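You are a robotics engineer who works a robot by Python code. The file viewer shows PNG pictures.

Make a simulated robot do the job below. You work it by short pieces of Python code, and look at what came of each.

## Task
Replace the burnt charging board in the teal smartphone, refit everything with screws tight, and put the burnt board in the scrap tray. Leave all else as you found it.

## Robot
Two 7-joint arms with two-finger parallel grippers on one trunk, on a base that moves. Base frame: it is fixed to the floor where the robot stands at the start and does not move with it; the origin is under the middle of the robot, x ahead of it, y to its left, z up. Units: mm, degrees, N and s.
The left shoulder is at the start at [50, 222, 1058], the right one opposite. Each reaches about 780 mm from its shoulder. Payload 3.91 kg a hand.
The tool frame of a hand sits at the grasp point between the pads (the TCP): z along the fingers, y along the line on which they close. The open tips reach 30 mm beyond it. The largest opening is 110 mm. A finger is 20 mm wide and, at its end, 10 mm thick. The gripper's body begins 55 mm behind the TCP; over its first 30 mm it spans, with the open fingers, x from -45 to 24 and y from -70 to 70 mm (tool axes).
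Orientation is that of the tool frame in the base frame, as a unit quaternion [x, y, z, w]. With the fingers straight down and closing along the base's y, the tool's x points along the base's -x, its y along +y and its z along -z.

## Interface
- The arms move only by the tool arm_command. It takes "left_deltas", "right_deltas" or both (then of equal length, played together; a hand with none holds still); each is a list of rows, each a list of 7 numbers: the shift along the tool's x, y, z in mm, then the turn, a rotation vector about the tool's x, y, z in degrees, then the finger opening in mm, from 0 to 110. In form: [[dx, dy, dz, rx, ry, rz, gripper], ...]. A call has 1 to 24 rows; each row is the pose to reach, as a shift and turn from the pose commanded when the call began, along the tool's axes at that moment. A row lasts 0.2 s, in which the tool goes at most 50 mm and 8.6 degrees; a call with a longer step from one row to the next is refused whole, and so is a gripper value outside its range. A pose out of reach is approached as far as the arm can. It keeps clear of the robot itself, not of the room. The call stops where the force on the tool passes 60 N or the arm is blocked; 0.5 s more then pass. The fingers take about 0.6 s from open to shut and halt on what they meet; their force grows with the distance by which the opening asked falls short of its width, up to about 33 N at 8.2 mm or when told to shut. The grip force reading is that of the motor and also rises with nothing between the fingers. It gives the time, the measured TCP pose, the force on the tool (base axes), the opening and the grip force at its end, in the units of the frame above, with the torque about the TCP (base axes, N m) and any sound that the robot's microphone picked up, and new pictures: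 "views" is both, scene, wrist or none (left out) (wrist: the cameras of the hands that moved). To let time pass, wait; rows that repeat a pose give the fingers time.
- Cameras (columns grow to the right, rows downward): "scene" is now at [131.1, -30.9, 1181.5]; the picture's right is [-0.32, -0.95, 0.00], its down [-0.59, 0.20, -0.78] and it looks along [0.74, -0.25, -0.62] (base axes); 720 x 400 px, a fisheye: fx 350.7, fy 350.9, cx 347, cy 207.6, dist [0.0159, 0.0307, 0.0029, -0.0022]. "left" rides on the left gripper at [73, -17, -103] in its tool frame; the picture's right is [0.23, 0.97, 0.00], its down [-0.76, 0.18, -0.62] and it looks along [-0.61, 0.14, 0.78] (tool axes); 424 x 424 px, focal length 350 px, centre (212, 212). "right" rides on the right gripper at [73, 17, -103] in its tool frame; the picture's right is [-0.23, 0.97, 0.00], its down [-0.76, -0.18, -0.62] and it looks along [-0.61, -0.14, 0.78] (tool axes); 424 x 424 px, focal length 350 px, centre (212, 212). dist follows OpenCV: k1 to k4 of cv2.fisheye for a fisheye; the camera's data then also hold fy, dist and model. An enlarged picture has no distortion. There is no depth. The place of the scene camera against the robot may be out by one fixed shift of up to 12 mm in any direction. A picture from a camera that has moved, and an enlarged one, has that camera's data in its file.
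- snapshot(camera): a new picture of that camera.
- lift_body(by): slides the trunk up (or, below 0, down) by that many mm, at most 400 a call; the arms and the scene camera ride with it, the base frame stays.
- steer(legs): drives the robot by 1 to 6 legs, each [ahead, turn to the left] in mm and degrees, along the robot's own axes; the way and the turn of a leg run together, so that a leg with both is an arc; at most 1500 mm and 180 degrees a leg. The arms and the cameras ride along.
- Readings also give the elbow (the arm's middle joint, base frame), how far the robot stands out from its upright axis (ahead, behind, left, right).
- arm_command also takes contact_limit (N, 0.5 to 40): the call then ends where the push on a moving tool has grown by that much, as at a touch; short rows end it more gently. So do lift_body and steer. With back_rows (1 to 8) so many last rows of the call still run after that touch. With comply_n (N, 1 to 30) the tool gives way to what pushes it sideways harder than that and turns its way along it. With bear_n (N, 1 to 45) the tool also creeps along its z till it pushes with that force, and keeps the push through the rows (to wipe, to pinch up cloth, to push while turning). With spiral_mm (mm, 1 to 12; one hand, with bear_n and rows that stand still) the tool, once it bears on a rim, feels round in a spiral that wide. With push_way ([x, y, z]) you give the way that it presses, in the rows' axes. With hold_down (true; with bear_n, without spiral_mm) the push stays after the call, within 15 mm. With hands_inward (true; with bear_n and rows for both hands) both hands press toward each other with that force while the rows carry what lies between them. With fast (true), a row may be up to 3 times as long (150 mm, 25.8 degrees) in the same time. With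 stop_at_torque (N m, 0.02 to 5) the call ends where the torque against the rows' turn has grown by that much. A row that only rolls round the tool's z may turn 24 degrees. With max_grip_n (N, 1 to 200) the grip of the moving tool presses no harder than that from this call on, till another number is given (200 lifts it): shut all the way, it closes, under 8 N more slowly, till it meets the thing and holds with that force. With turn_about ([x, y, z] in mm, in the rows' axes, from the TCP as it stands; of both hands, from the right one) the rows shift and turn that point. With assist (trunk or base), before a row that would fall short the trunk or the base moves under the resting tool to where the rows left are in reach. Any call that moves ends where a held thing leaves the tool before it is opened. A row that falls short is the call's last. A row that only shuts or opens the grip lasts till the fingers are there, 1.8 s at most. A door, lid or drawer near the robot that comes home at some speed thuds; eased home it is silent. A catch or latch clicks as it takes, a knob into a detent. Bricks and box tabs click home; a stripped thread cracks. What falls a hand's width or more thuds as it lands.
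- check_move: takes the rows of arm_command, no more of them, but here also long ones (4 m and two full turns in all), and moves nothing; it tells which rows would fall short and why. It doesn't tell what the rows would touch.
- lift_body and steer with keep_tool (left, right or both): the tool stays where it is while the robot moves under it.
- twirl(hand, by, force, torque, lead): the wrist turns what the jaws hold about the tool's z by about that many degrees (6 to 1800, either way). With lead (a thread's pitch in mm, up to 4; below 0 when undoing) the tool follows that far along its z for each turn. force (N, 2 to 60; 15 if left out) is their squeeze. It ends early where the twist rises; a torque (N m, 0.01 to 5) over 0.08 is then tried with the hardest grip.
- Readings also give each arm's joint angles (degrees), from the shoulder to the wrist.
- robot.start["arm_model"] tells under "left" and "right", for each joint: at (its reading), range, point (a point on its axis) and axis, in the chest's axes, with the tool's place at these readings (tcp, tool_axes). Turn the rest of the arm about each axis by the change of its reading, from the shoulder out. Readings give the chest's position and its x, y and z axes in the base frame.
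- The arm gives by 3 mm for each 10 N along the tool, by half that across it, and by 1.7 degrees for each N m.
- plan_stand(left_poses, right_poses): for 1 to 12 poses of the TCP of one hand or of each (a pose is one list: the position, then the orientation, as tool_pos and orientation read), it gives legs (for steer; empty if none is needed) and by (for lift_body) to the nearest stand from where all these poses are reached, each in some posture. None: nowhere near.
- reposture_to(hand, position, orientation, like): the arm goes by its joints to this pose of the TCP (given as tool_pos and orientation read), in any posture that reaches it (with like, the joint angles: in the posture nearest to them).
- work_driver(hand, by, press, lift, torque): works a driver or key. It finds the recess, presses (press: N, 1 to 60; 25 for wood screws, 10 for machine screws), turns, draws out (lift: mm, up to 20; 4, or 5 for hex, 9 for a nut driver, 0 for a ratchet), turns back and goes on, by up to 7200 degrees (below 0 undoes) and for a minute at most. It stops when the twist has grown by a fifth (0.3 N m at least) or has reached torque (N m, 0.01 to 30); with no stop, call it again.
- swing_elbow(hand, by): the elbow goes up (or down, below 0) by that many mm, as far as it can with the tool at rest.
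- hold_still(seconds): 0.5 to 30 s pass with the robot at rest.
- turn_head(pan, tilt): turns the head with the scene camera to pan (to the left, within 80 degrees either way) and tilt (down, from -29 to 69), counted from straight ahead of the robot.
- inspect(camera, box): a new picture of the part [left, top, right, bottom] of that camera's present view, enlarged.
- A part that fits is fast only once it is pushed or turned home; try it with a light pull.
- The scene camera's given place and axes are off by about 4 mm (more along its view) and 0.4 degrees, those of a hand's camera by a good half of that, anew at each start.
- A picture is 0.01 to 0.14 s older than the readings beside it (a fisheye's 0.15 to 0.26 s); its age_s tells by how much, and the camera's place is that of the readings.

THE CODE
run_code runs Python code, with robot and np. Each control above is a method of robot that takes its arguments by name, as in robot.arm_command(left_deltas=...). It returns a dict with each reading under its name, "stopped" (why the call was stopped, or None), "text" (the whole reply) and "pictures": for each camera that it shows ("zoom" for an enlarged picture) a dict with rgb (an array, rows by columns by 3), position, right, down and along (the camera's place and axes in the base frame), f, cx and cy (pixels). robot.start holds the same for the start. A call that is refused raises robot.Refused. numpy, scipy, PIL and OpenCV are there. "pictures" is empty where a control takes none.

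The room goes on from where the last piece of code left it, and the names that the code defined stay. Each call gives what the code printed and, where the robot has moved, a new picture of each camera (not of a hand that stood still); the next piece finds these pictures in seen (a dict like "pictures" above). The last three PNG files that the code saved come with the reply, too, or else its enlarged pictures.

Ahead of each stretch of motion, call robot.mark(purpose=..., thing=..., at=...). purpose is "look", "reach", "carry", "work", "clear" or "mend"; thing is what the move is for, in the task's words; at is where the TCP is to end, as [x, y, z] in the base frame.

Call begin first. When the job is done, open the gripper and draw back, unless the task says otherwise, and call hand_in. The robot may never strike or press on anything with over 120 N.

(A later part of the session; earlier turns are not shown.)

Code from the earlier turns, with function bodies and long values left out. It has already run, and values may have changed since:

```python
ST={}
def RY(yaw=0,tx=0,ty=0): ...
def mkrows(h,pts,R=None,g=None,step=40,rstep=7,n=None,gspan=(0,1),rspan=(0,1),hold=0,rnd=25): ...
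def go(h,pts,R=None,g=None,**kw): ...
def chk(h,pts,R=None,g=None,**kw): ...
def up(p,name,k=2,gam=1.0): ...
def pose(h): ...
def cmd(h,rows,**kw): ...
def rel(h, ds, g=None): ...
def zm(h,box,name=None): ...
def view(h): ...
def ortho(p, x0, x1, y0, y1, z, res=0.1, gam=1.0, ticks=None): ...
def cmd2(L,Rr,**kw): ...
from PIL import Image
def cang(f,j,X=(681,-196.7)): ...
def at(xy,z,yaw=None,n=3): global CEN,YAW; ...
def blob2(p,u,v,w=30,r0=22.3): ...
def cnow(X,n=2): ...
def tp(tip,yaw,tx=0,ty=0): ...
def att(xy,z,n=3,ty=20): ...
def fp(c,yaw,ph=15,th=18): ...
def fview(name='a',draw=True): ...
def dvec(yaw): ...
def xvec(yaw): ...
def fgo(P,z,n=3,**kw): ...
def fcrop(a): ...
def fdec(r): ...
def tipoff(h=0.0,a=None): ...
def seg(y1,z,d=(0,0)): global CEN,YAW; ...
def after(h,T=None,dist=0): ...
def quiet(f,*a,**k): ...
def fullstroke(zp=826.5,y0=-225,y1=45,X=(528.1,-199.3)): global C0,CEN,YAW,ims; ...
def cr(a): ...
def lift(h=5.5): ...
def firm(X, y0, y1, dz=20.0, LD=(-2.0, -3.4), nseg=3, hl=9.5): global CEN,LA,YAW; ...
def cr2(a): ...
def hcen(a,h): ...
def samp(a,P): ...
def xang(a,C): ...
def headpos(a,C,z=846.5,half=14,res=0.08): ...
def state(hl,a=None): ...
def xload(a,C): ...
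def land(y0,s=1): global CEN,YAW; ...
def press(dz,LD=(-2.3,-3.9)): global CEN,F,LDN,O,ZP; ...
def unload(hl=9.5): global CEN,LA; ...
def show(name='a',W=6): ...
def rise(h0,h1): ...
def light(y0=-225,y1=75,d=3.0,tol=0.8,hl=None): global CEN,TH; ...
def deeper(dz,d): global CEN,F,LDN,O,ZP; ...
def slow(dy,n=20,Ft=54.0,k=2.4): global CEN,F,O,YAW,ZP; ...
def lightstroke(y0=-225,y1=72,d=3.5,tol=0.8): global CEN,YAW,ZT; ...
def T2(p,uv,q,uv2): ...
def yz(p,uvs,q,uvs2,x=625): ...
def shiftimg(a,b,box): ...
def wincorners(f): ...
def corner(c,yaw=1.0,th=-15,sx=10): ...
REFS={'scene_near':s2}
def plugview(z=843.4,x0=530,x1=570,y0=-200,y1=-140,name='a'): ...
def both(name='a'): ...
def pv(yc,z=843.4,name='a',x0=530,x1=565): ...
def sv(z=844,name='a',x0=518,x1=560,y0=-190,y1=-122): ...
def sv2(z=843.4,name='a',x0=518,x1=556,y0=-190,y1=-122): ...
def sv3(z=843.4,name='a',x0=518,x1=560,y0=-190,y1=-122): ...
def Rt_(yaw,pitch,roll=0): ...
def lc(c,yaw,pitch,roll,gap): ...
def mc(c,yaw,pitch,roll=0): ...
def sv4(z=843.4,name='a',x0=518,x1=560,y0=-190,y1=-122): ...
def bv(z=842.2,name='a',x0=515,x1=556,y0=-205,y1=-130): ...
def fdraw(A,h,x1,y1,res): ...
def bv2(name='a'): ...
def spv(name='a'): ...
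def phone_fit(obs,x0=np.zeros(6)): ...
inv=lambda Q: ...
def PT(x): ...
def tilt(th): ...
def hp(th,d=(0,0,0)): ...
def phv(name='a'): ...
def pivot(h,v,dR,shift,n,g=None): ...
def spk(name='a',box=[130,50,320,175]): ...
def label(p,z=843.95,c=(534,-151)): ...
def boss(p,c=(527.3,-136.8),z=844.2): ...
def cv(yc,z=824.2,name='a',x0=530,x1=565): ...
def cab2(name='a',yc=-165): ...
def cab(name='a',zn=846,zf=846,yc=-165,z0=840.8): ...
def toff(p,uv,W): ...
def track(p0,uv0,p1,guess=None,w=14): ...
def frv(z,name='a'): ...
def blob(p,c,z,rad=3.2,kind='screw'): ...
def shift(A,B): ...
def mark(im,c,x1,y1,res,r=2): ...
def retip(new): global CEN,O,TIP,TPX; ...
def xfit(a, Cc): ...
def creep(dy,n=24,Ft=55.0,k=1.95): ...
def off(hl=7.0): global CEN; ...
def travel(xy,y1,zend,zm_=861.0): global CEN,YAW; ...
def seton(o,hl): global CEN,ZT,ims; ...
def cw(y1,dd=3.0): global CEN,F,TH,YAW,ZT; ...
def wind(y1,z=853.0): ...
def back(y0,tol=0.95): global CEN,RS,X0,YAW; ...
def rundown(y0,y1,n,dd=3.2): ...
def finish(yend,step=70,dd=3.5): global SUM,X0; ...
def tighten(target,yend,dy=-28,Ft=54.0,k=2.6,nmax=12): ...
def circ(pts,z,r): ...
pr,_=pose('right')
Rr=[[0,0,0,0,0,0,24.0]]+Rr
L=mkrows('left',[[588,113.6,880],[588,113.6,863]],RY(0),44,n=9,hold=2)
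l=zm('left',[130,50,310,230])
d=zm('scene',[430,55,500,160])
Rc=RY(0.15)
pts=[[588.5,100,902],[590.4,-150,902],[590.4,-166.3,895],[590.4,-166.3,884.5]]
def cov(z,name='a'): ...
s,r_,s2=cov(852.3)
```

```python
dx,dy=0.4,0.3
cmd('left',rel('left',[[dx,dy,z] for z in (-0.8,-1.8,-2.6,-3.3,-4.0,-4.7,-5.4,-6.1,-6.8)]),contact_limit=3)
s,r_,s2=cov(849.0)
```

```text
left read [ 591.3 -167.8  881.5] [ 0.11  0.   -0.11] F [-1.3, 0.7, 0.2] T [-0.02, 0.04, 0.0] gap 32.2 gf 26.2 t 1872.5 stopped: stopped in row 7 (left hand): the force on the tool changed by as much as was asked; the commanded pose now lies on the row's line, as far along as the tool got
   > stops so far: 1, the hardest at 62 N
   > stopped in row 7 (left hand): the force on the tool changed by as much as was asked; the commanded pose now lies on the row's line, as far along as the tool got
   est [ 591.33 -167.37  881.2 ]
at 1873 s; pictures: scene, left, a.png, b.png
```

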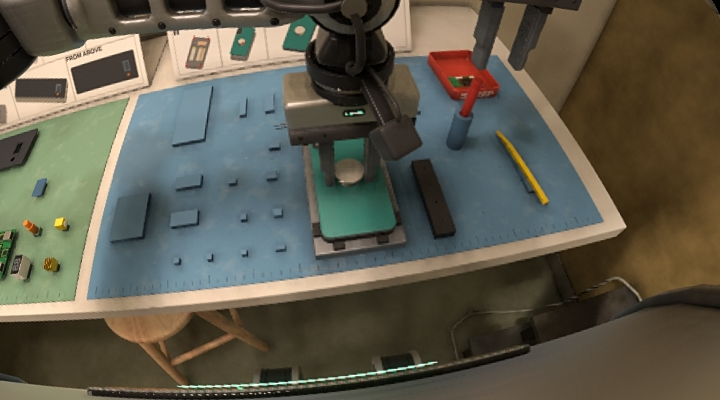

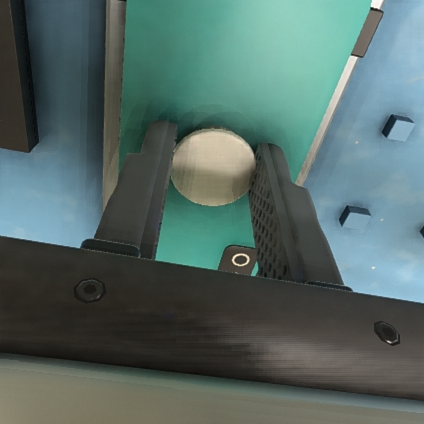

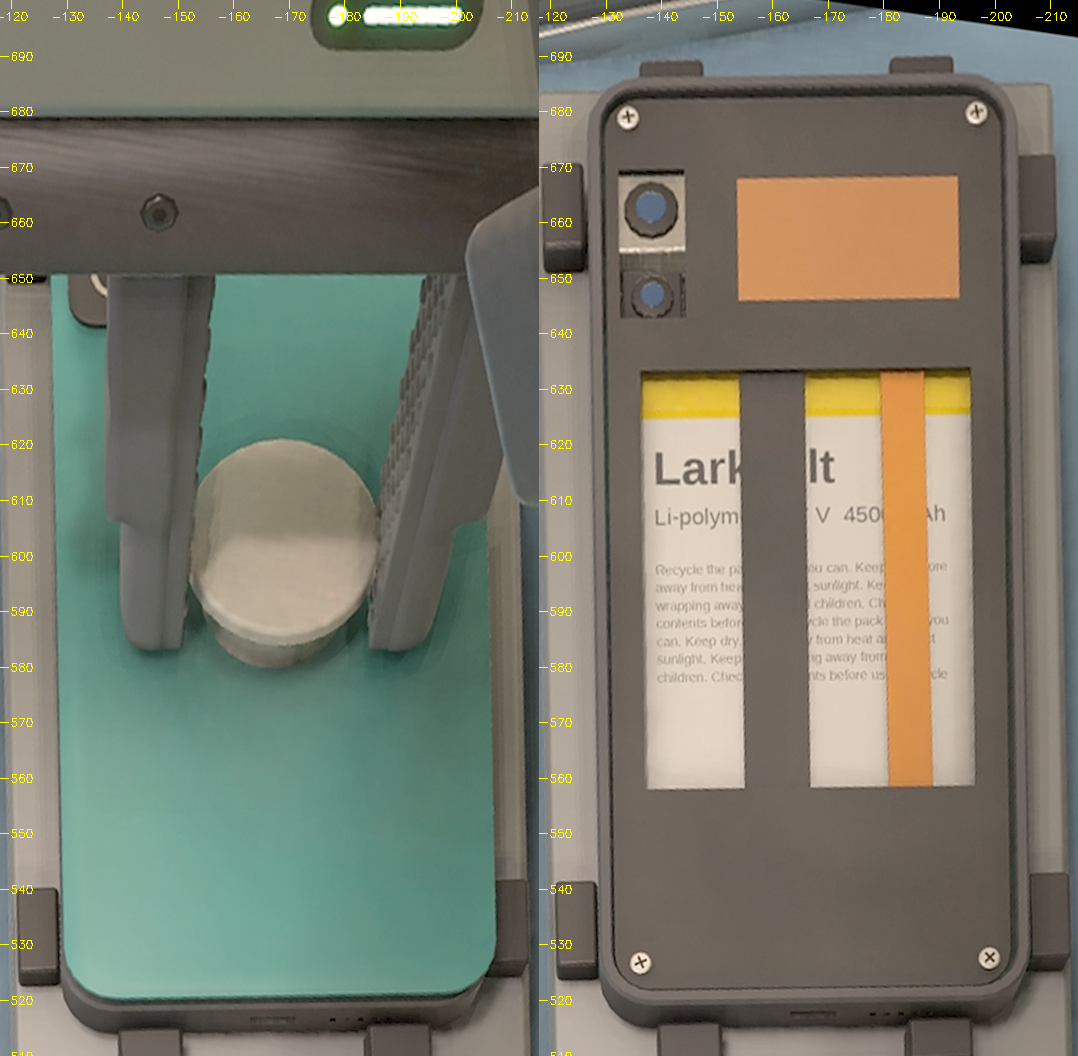

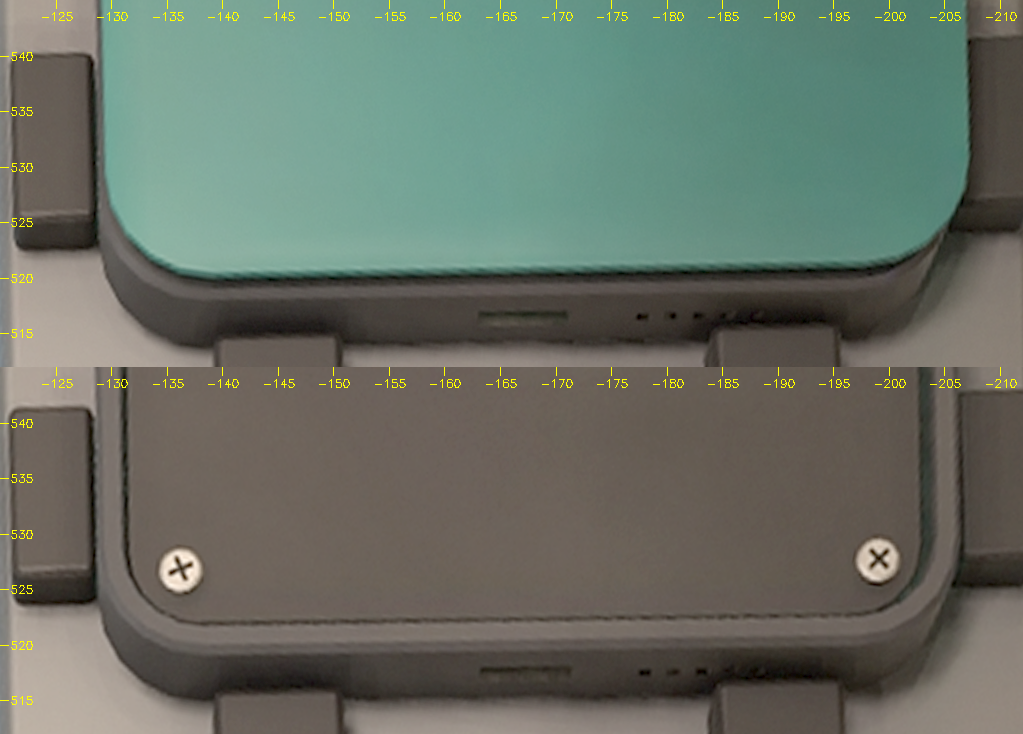

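```python
robot.mark(purpose='work',thing='back cover',at=[590.7,-166.7,879])
dx,dy=-0.5,0.6
cmd('left',rel('left',[[dx,dy,0.1]]+[[dx,dy,z] for z in (-0.5,-1.5,-2.5,-3.5,-4.5,-5.5,-6.5,-7.5,-8.5,-9.5,-10.5,-11.5)]),contact_limit=20)
s,r_,s2=cov(847.9)
```

```text
left read [ 592.  -167.2  879.5] [ 0.11 -0.11 -0.  ] F [-2.5, 0.3, 0.4] T [-0.09, 0.07, 0.06] gap 32.2 gf 26.0 t 1875.6 stopped: stopped in row 13 (left hand): the force on the tool changed by as much as was asked; the commanded pose now lies on the row's line, as far along as the tool got
   > heard: snap
   > stops so far: 1, the hardest at 62 N
   > stopped in row 13 (left hand): the force on the tool changed by as much as was asked; the commanded pose now lies on the row's line, as far along as the tool got
   est [ 591.15 -167.46  879.74]
at 1876 s; pictures: scene, a.png, b.png
```

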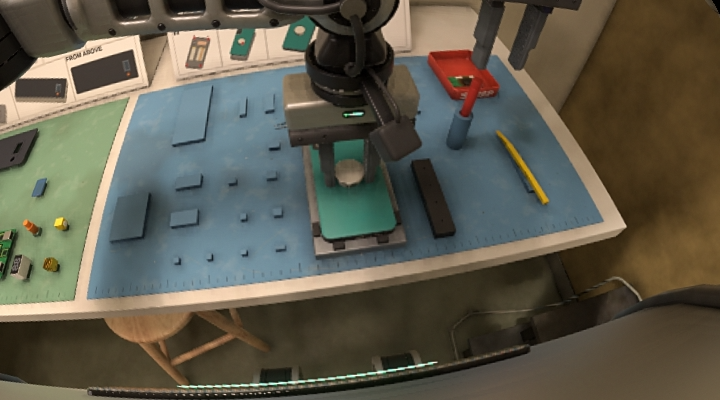

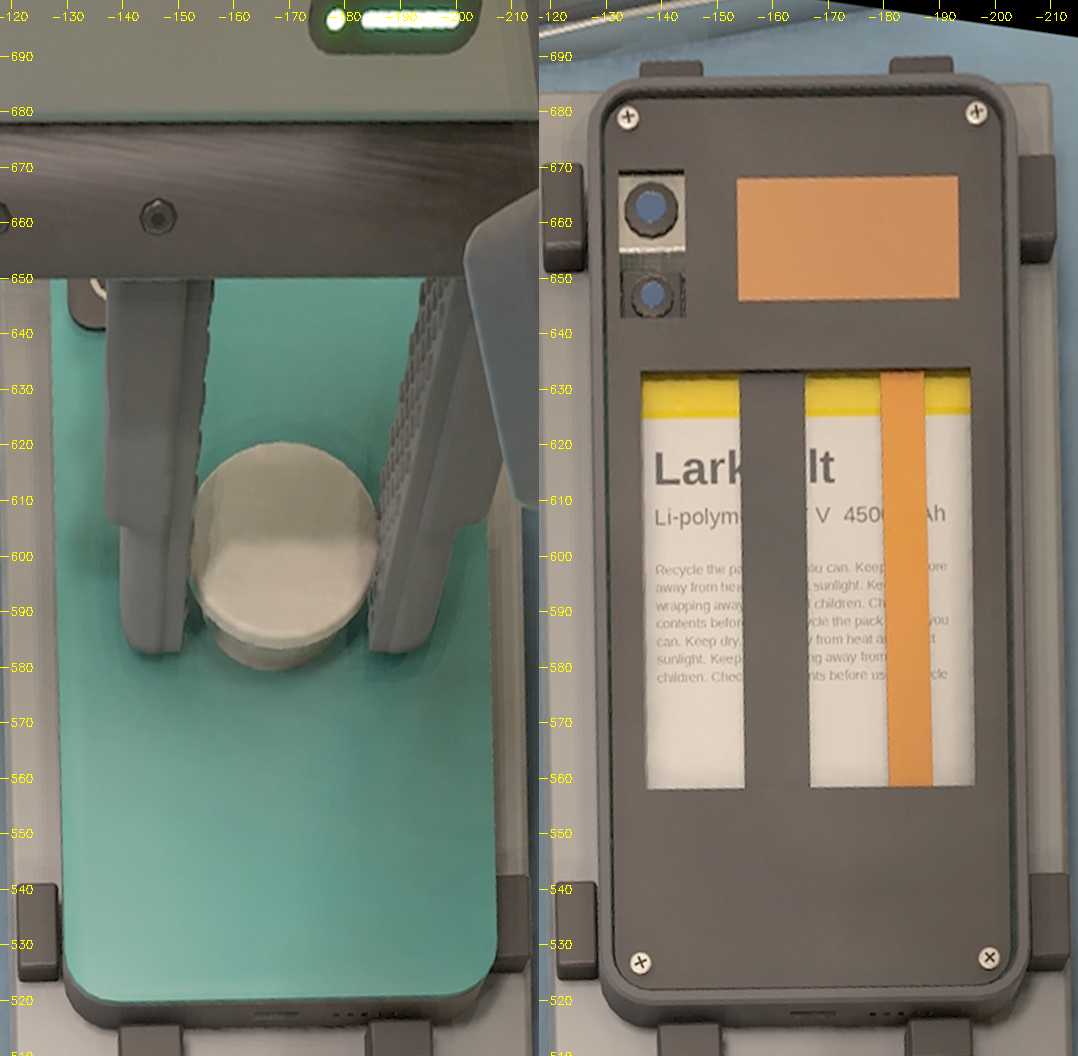

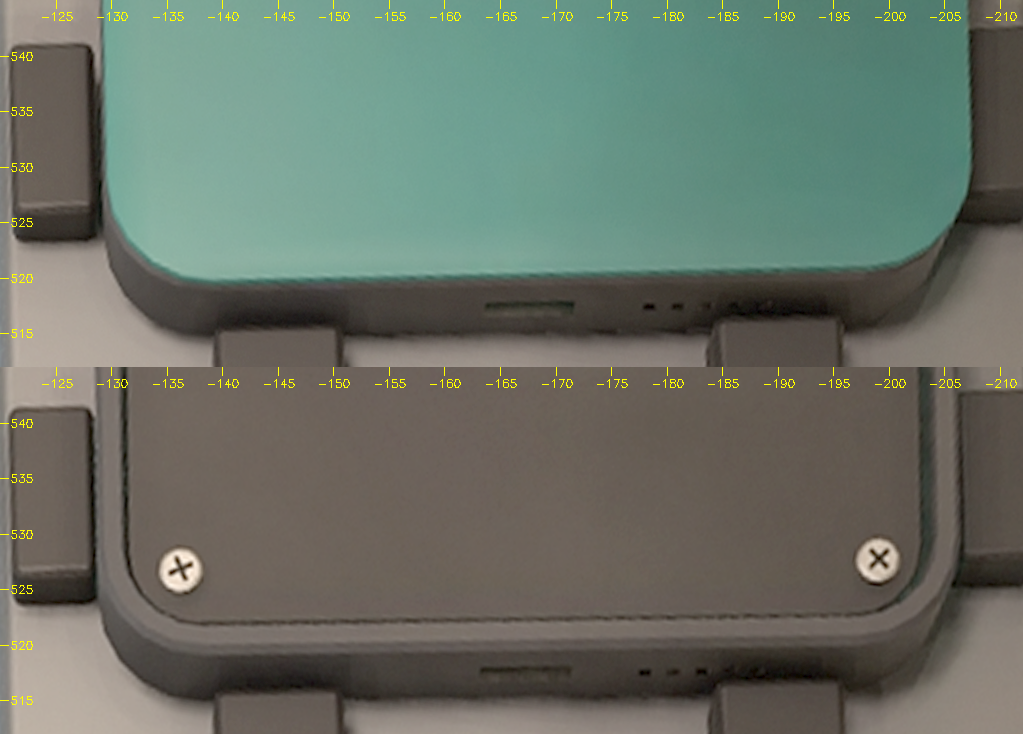

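```python
cmd('left',rel('left',[[-0.8,0.1,0.3],[-1.0,0.1,1.0],[-1.0,0.1,1.7]]+[[-1.0,0.1,1.7]]*3),contact_limit=4)
s,r_,s2=cov(847.9)
```

```text
left read [ 591.9 -166.8  879.7] [ 0.    0.   -0.11] F [0.1, 0.3, -1.8] T [0.0, 0.03, 0.03] gap 32.2 gf 26.1 t 1876.9 stopped: None
   > left_mean force: [-0.18, -0.41, -1.78]
   > right_mean force: [-0.28, 0.23, -0.12]
   > stops so far: 1, the hardest at 62 N
at 1877 s; pictures: scene, a.png, b.png
```

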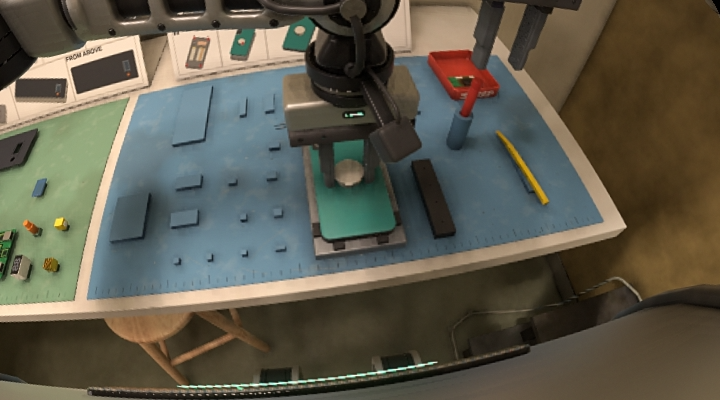

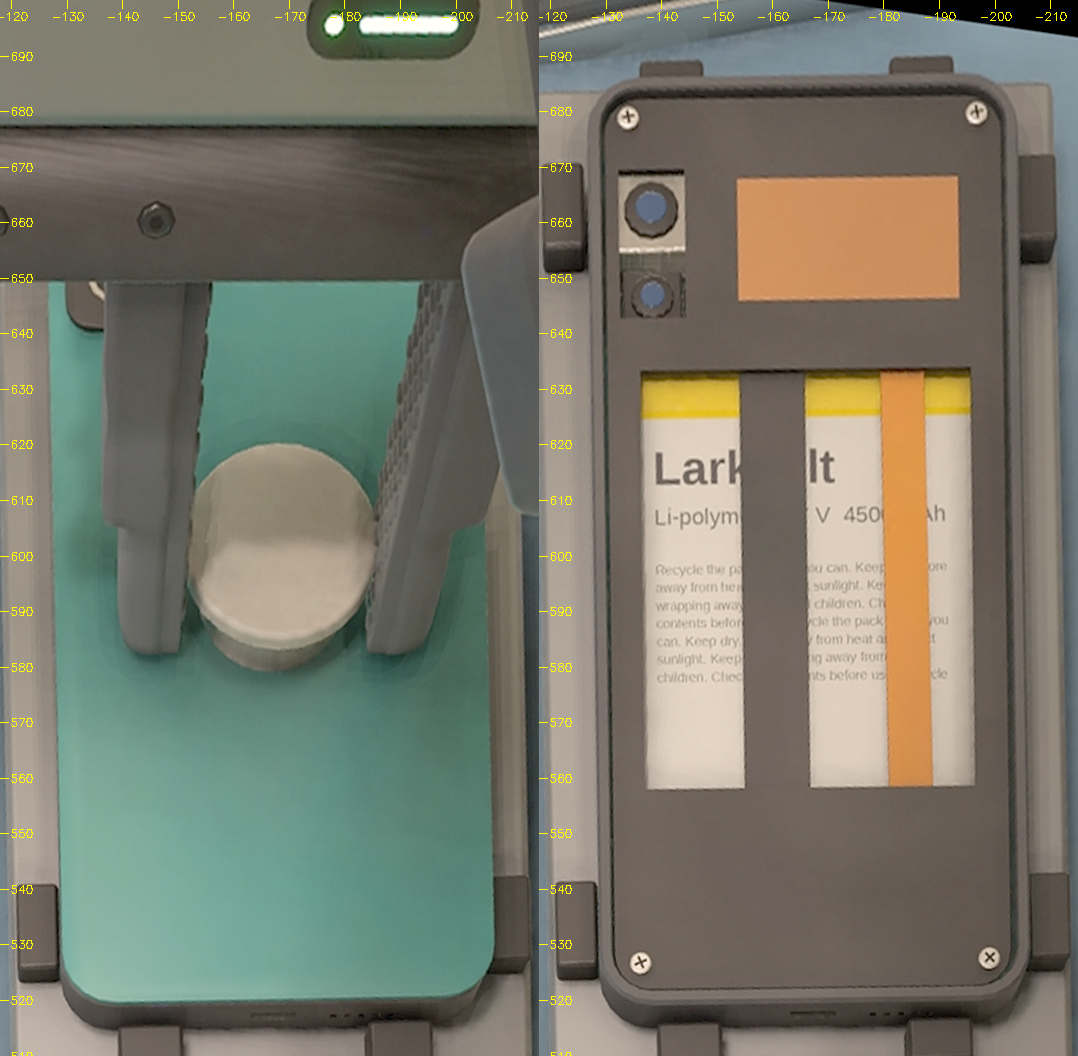

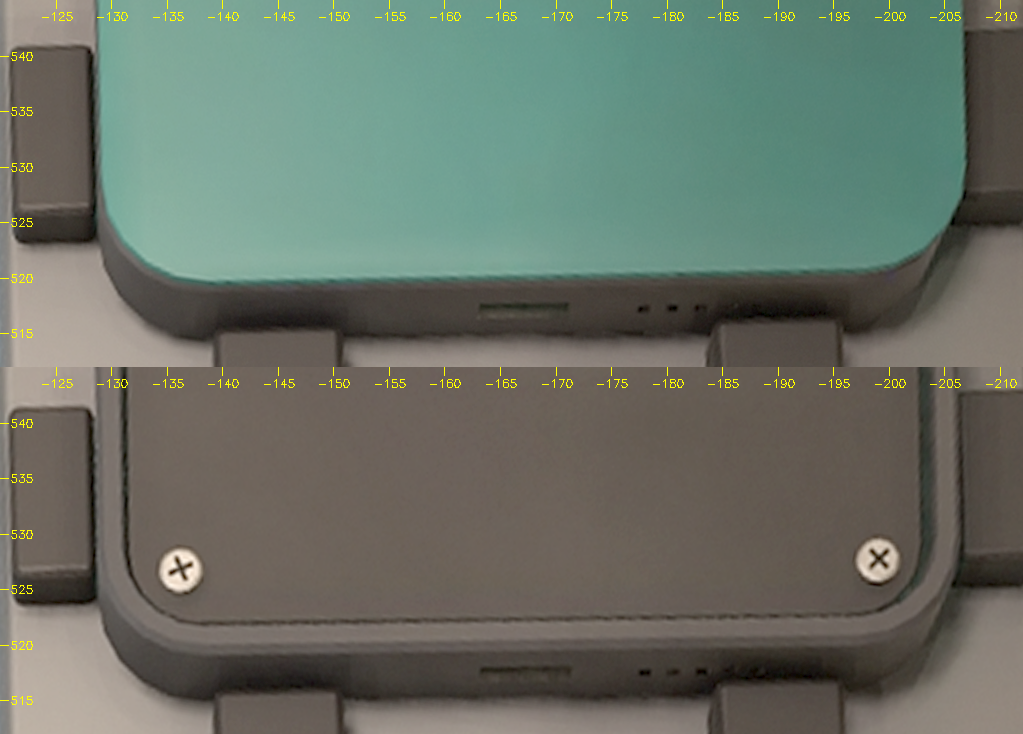

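```python
robot.mark(purpose='clear',thing='back cover',at=[560,40,985])
cmd('left',rel('left',[[0,0,-0.6],[0,0,-1.2],[0,0,-1.2],[0,0,-1.2],[0,0,-0.5]],[20,20,36,46,52]))
assert ST['left_finger_gap']>42
p0,_=pose('left')
go('left',[p0+[0,0,75],[560,40,985]],None,70,n=12,rnd=35,gspan=(0,0.3))
s=zm('scene',[295,105,415,260]);Image.fromarray(ortho(s,505,700,-220,-112,847.9,0.18,0.6,10)).save('a.png')
s3=zm('scene',[290,110,430,265]);up(s3,'b',1.4,0.7)
s4=zm('scene',[410,35,520,165]);up(s4,'c',1.2,0.7)
```

```text
left read [ 589.  -165.6  878.9] [ 0.11  0.   -0.23] F [-0.7, 0.3, 0.0] T [-0.01, 0.0, -0.03] gap 52.0 gf 0.0 t 1878.4 stopped: None
   > stops so far: 1, the hardest at 62 N
left read [561.   39.9 984.7] [ 0.11 -0.11 -0.34] F [-0.4, 0.1, 0.2] T [-0.02, 0.03, -0.01] gap 69.1 gf 0.2 t 1881.3 stopped: None
   > stops so far: 1, the hardest at 62 N
at 1881 s; pictures: scene, left, a.png, b.png, c.png
```

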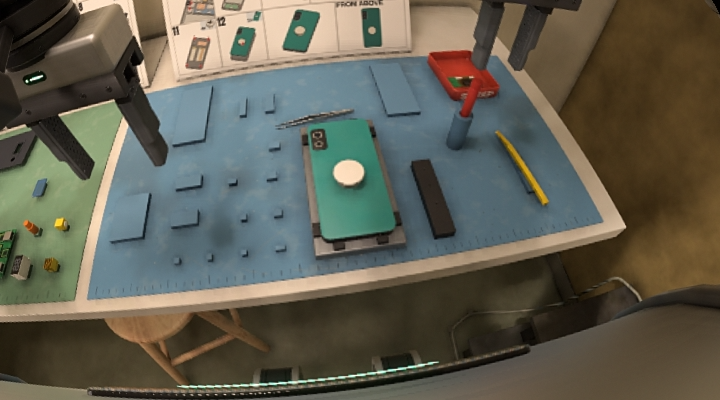

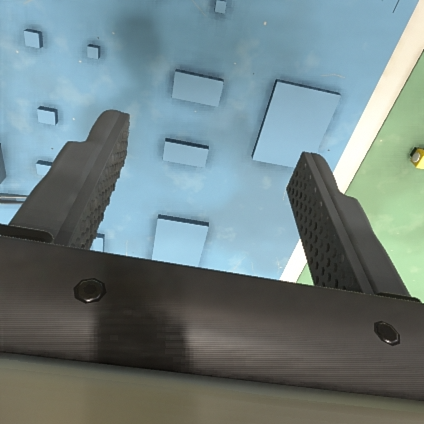

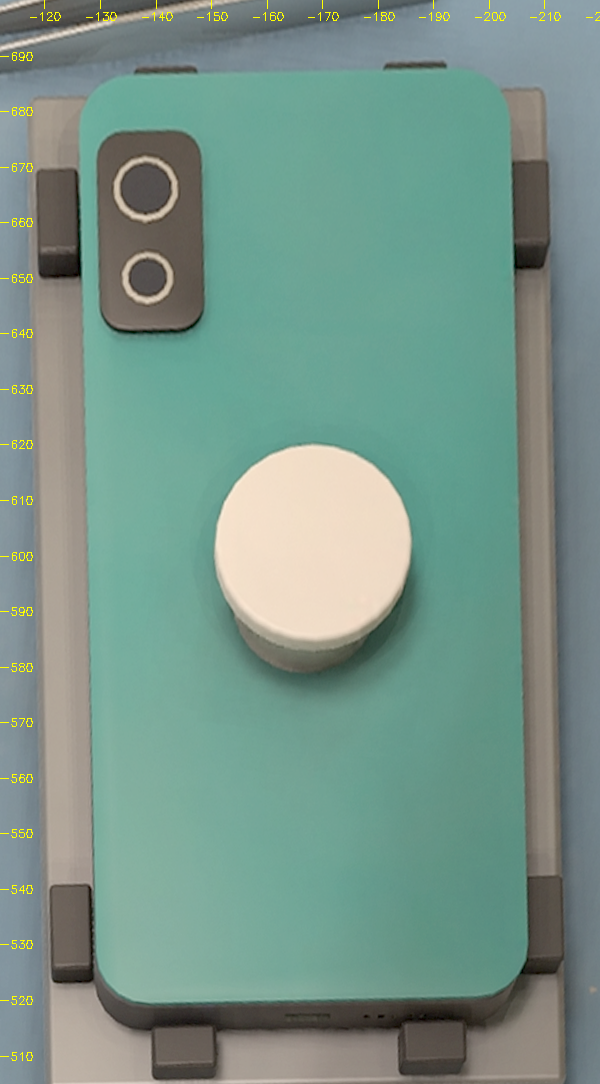

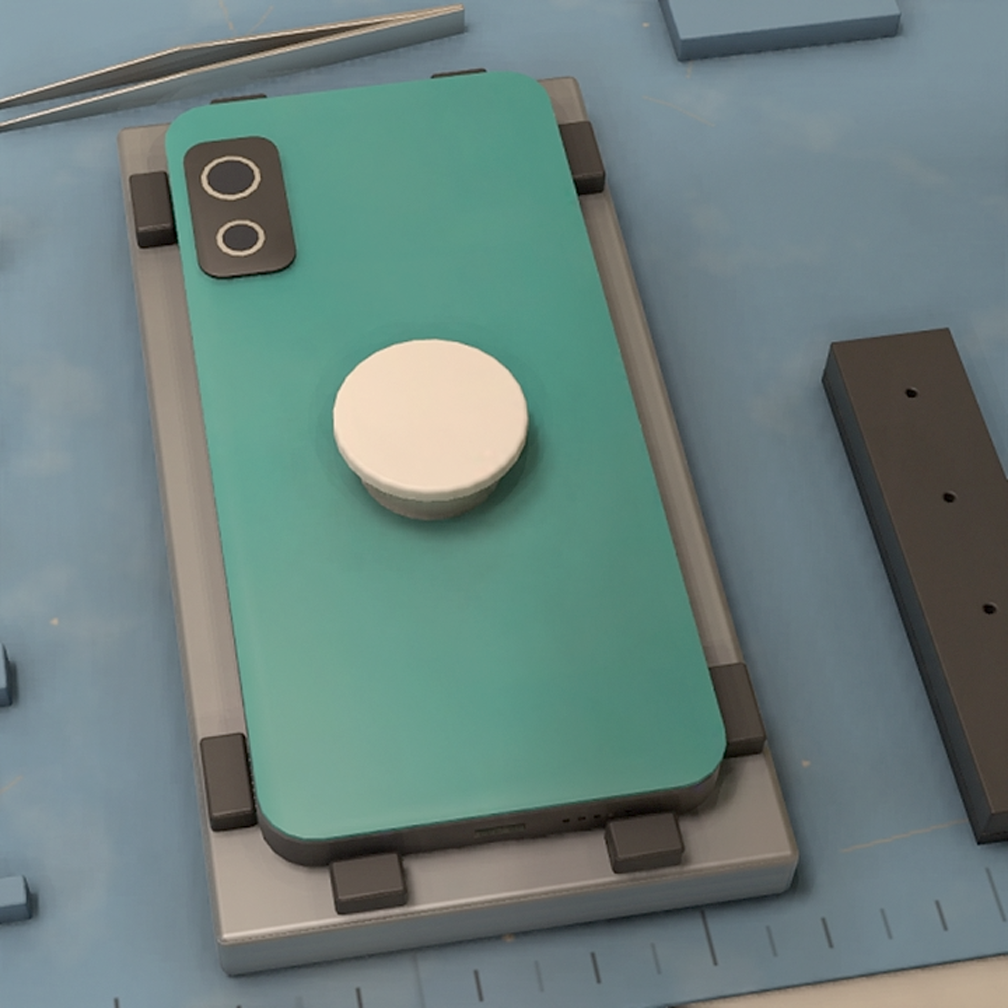

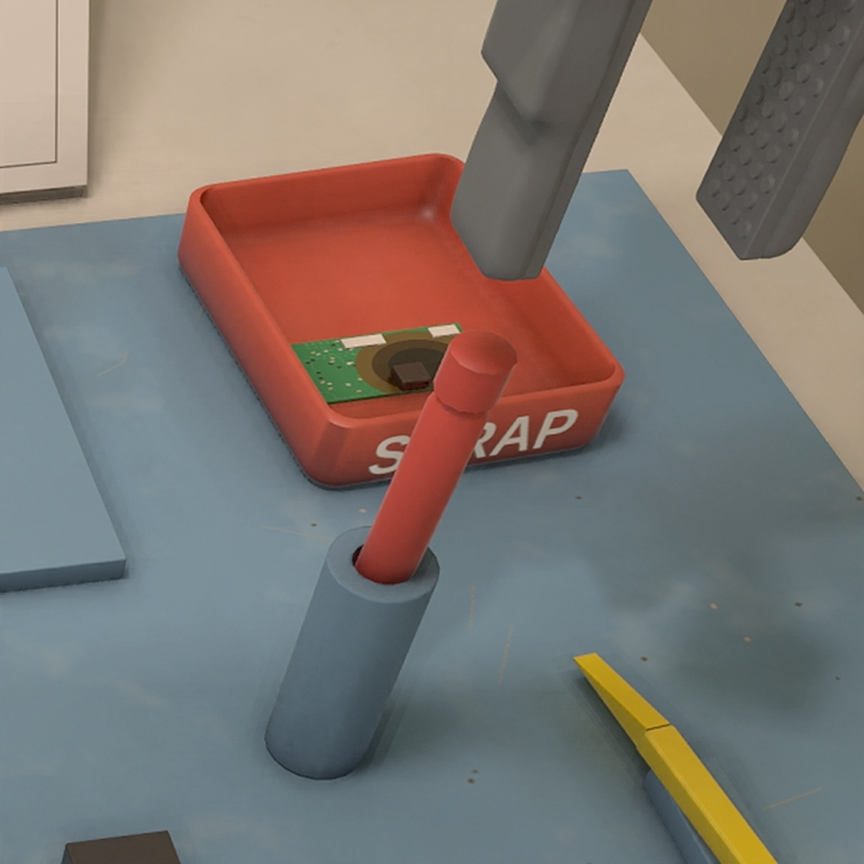

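```python
robot.mark(purpose='clear',thing='screwdriver',at=[560,-370,1010])
go('right',[[560,-370,1010]],None,70,n=6)
f=view('scene');up(f,'a',2,0.8)
up(robot.start['pictures']['scene'],'b',2,0.8)
```

```text
right read [ 559.  -370.6 1008.8] [ 0.23  0.23 -0.23] F [1.1, -0.5, -0.1] T [-0.01, 0.0, -0.01] gap 70.0 gf 0.1 t 1883.2 stopped: None
   > stops so far: 1, the hardest at 62 N
at 1883 s; pictures: scene, right, a.png, b.png
```

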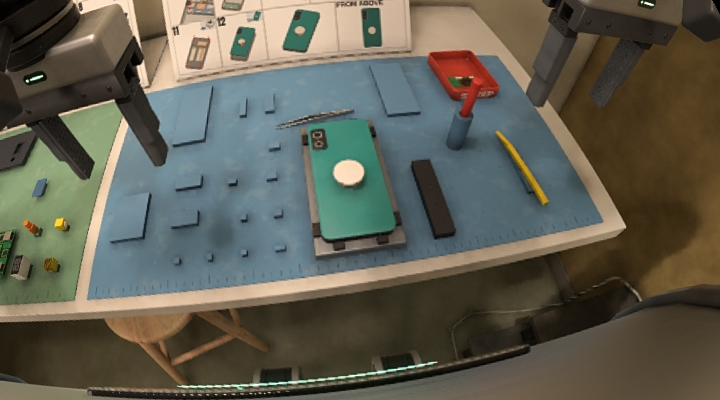

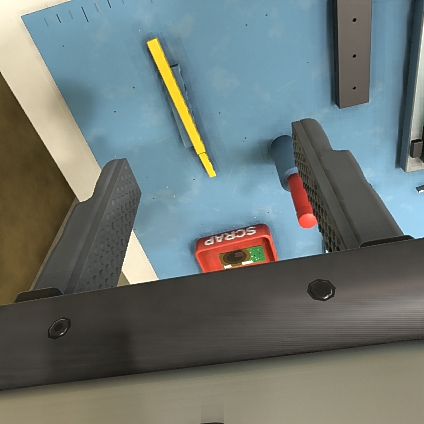

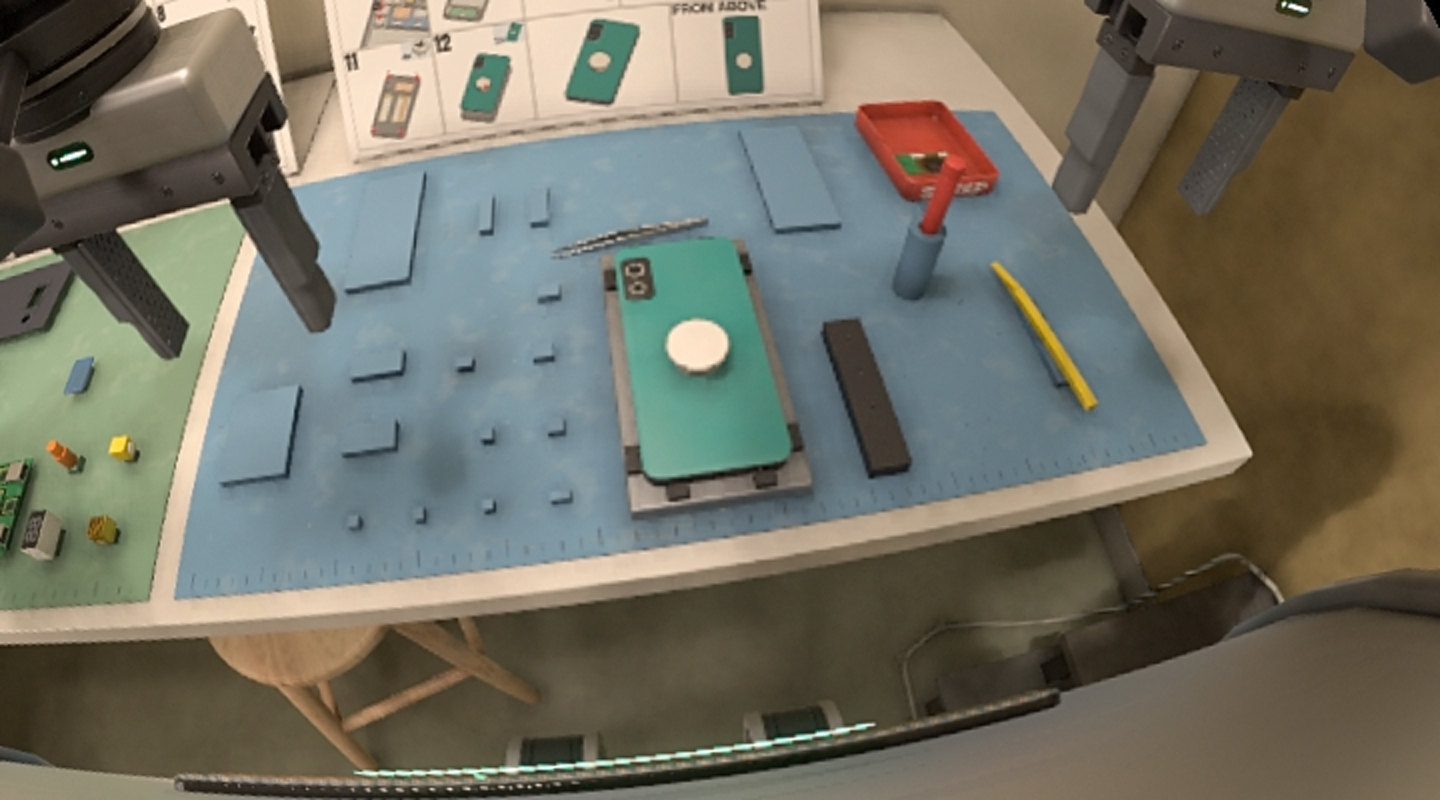

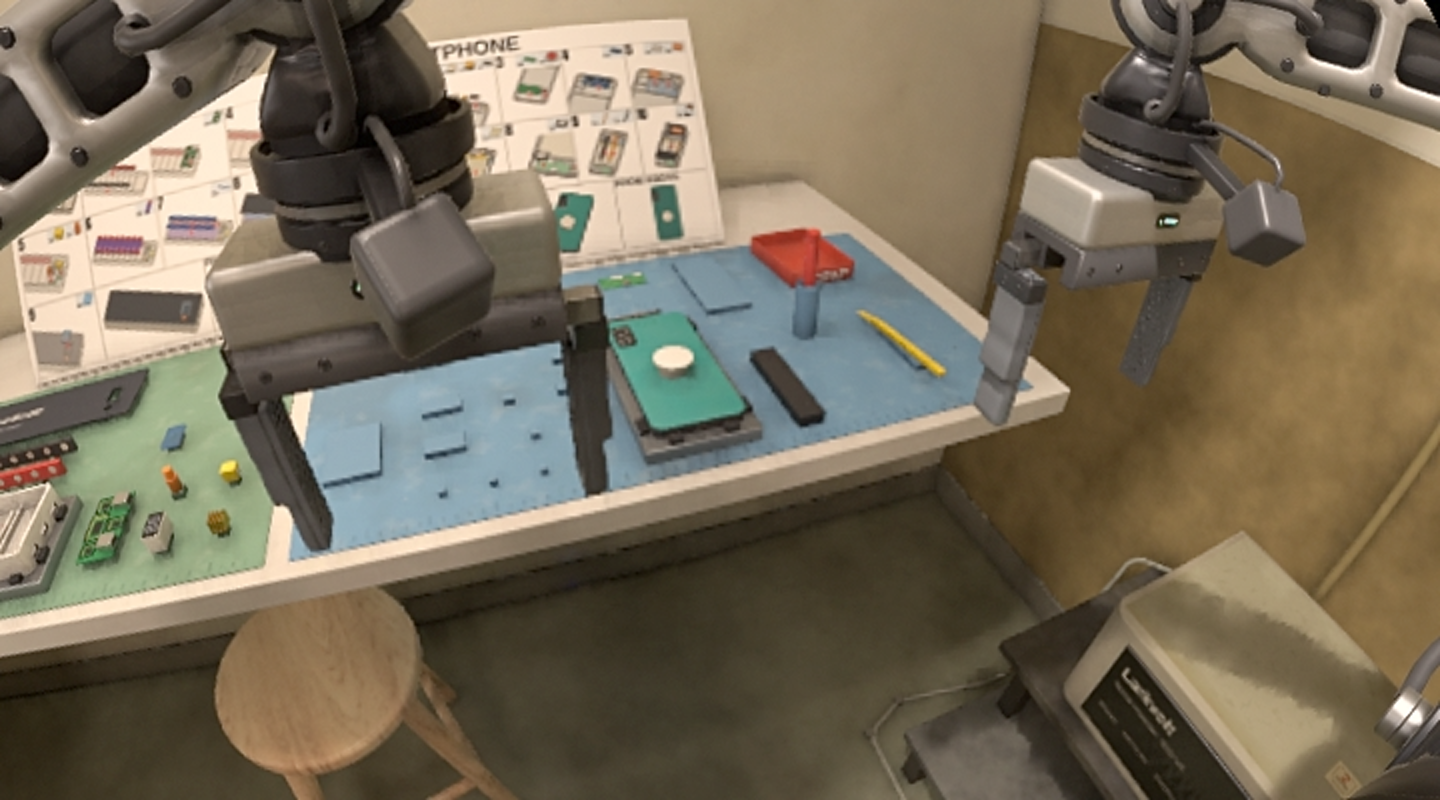

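Request:
hand_in()

```text
Handed in.
```

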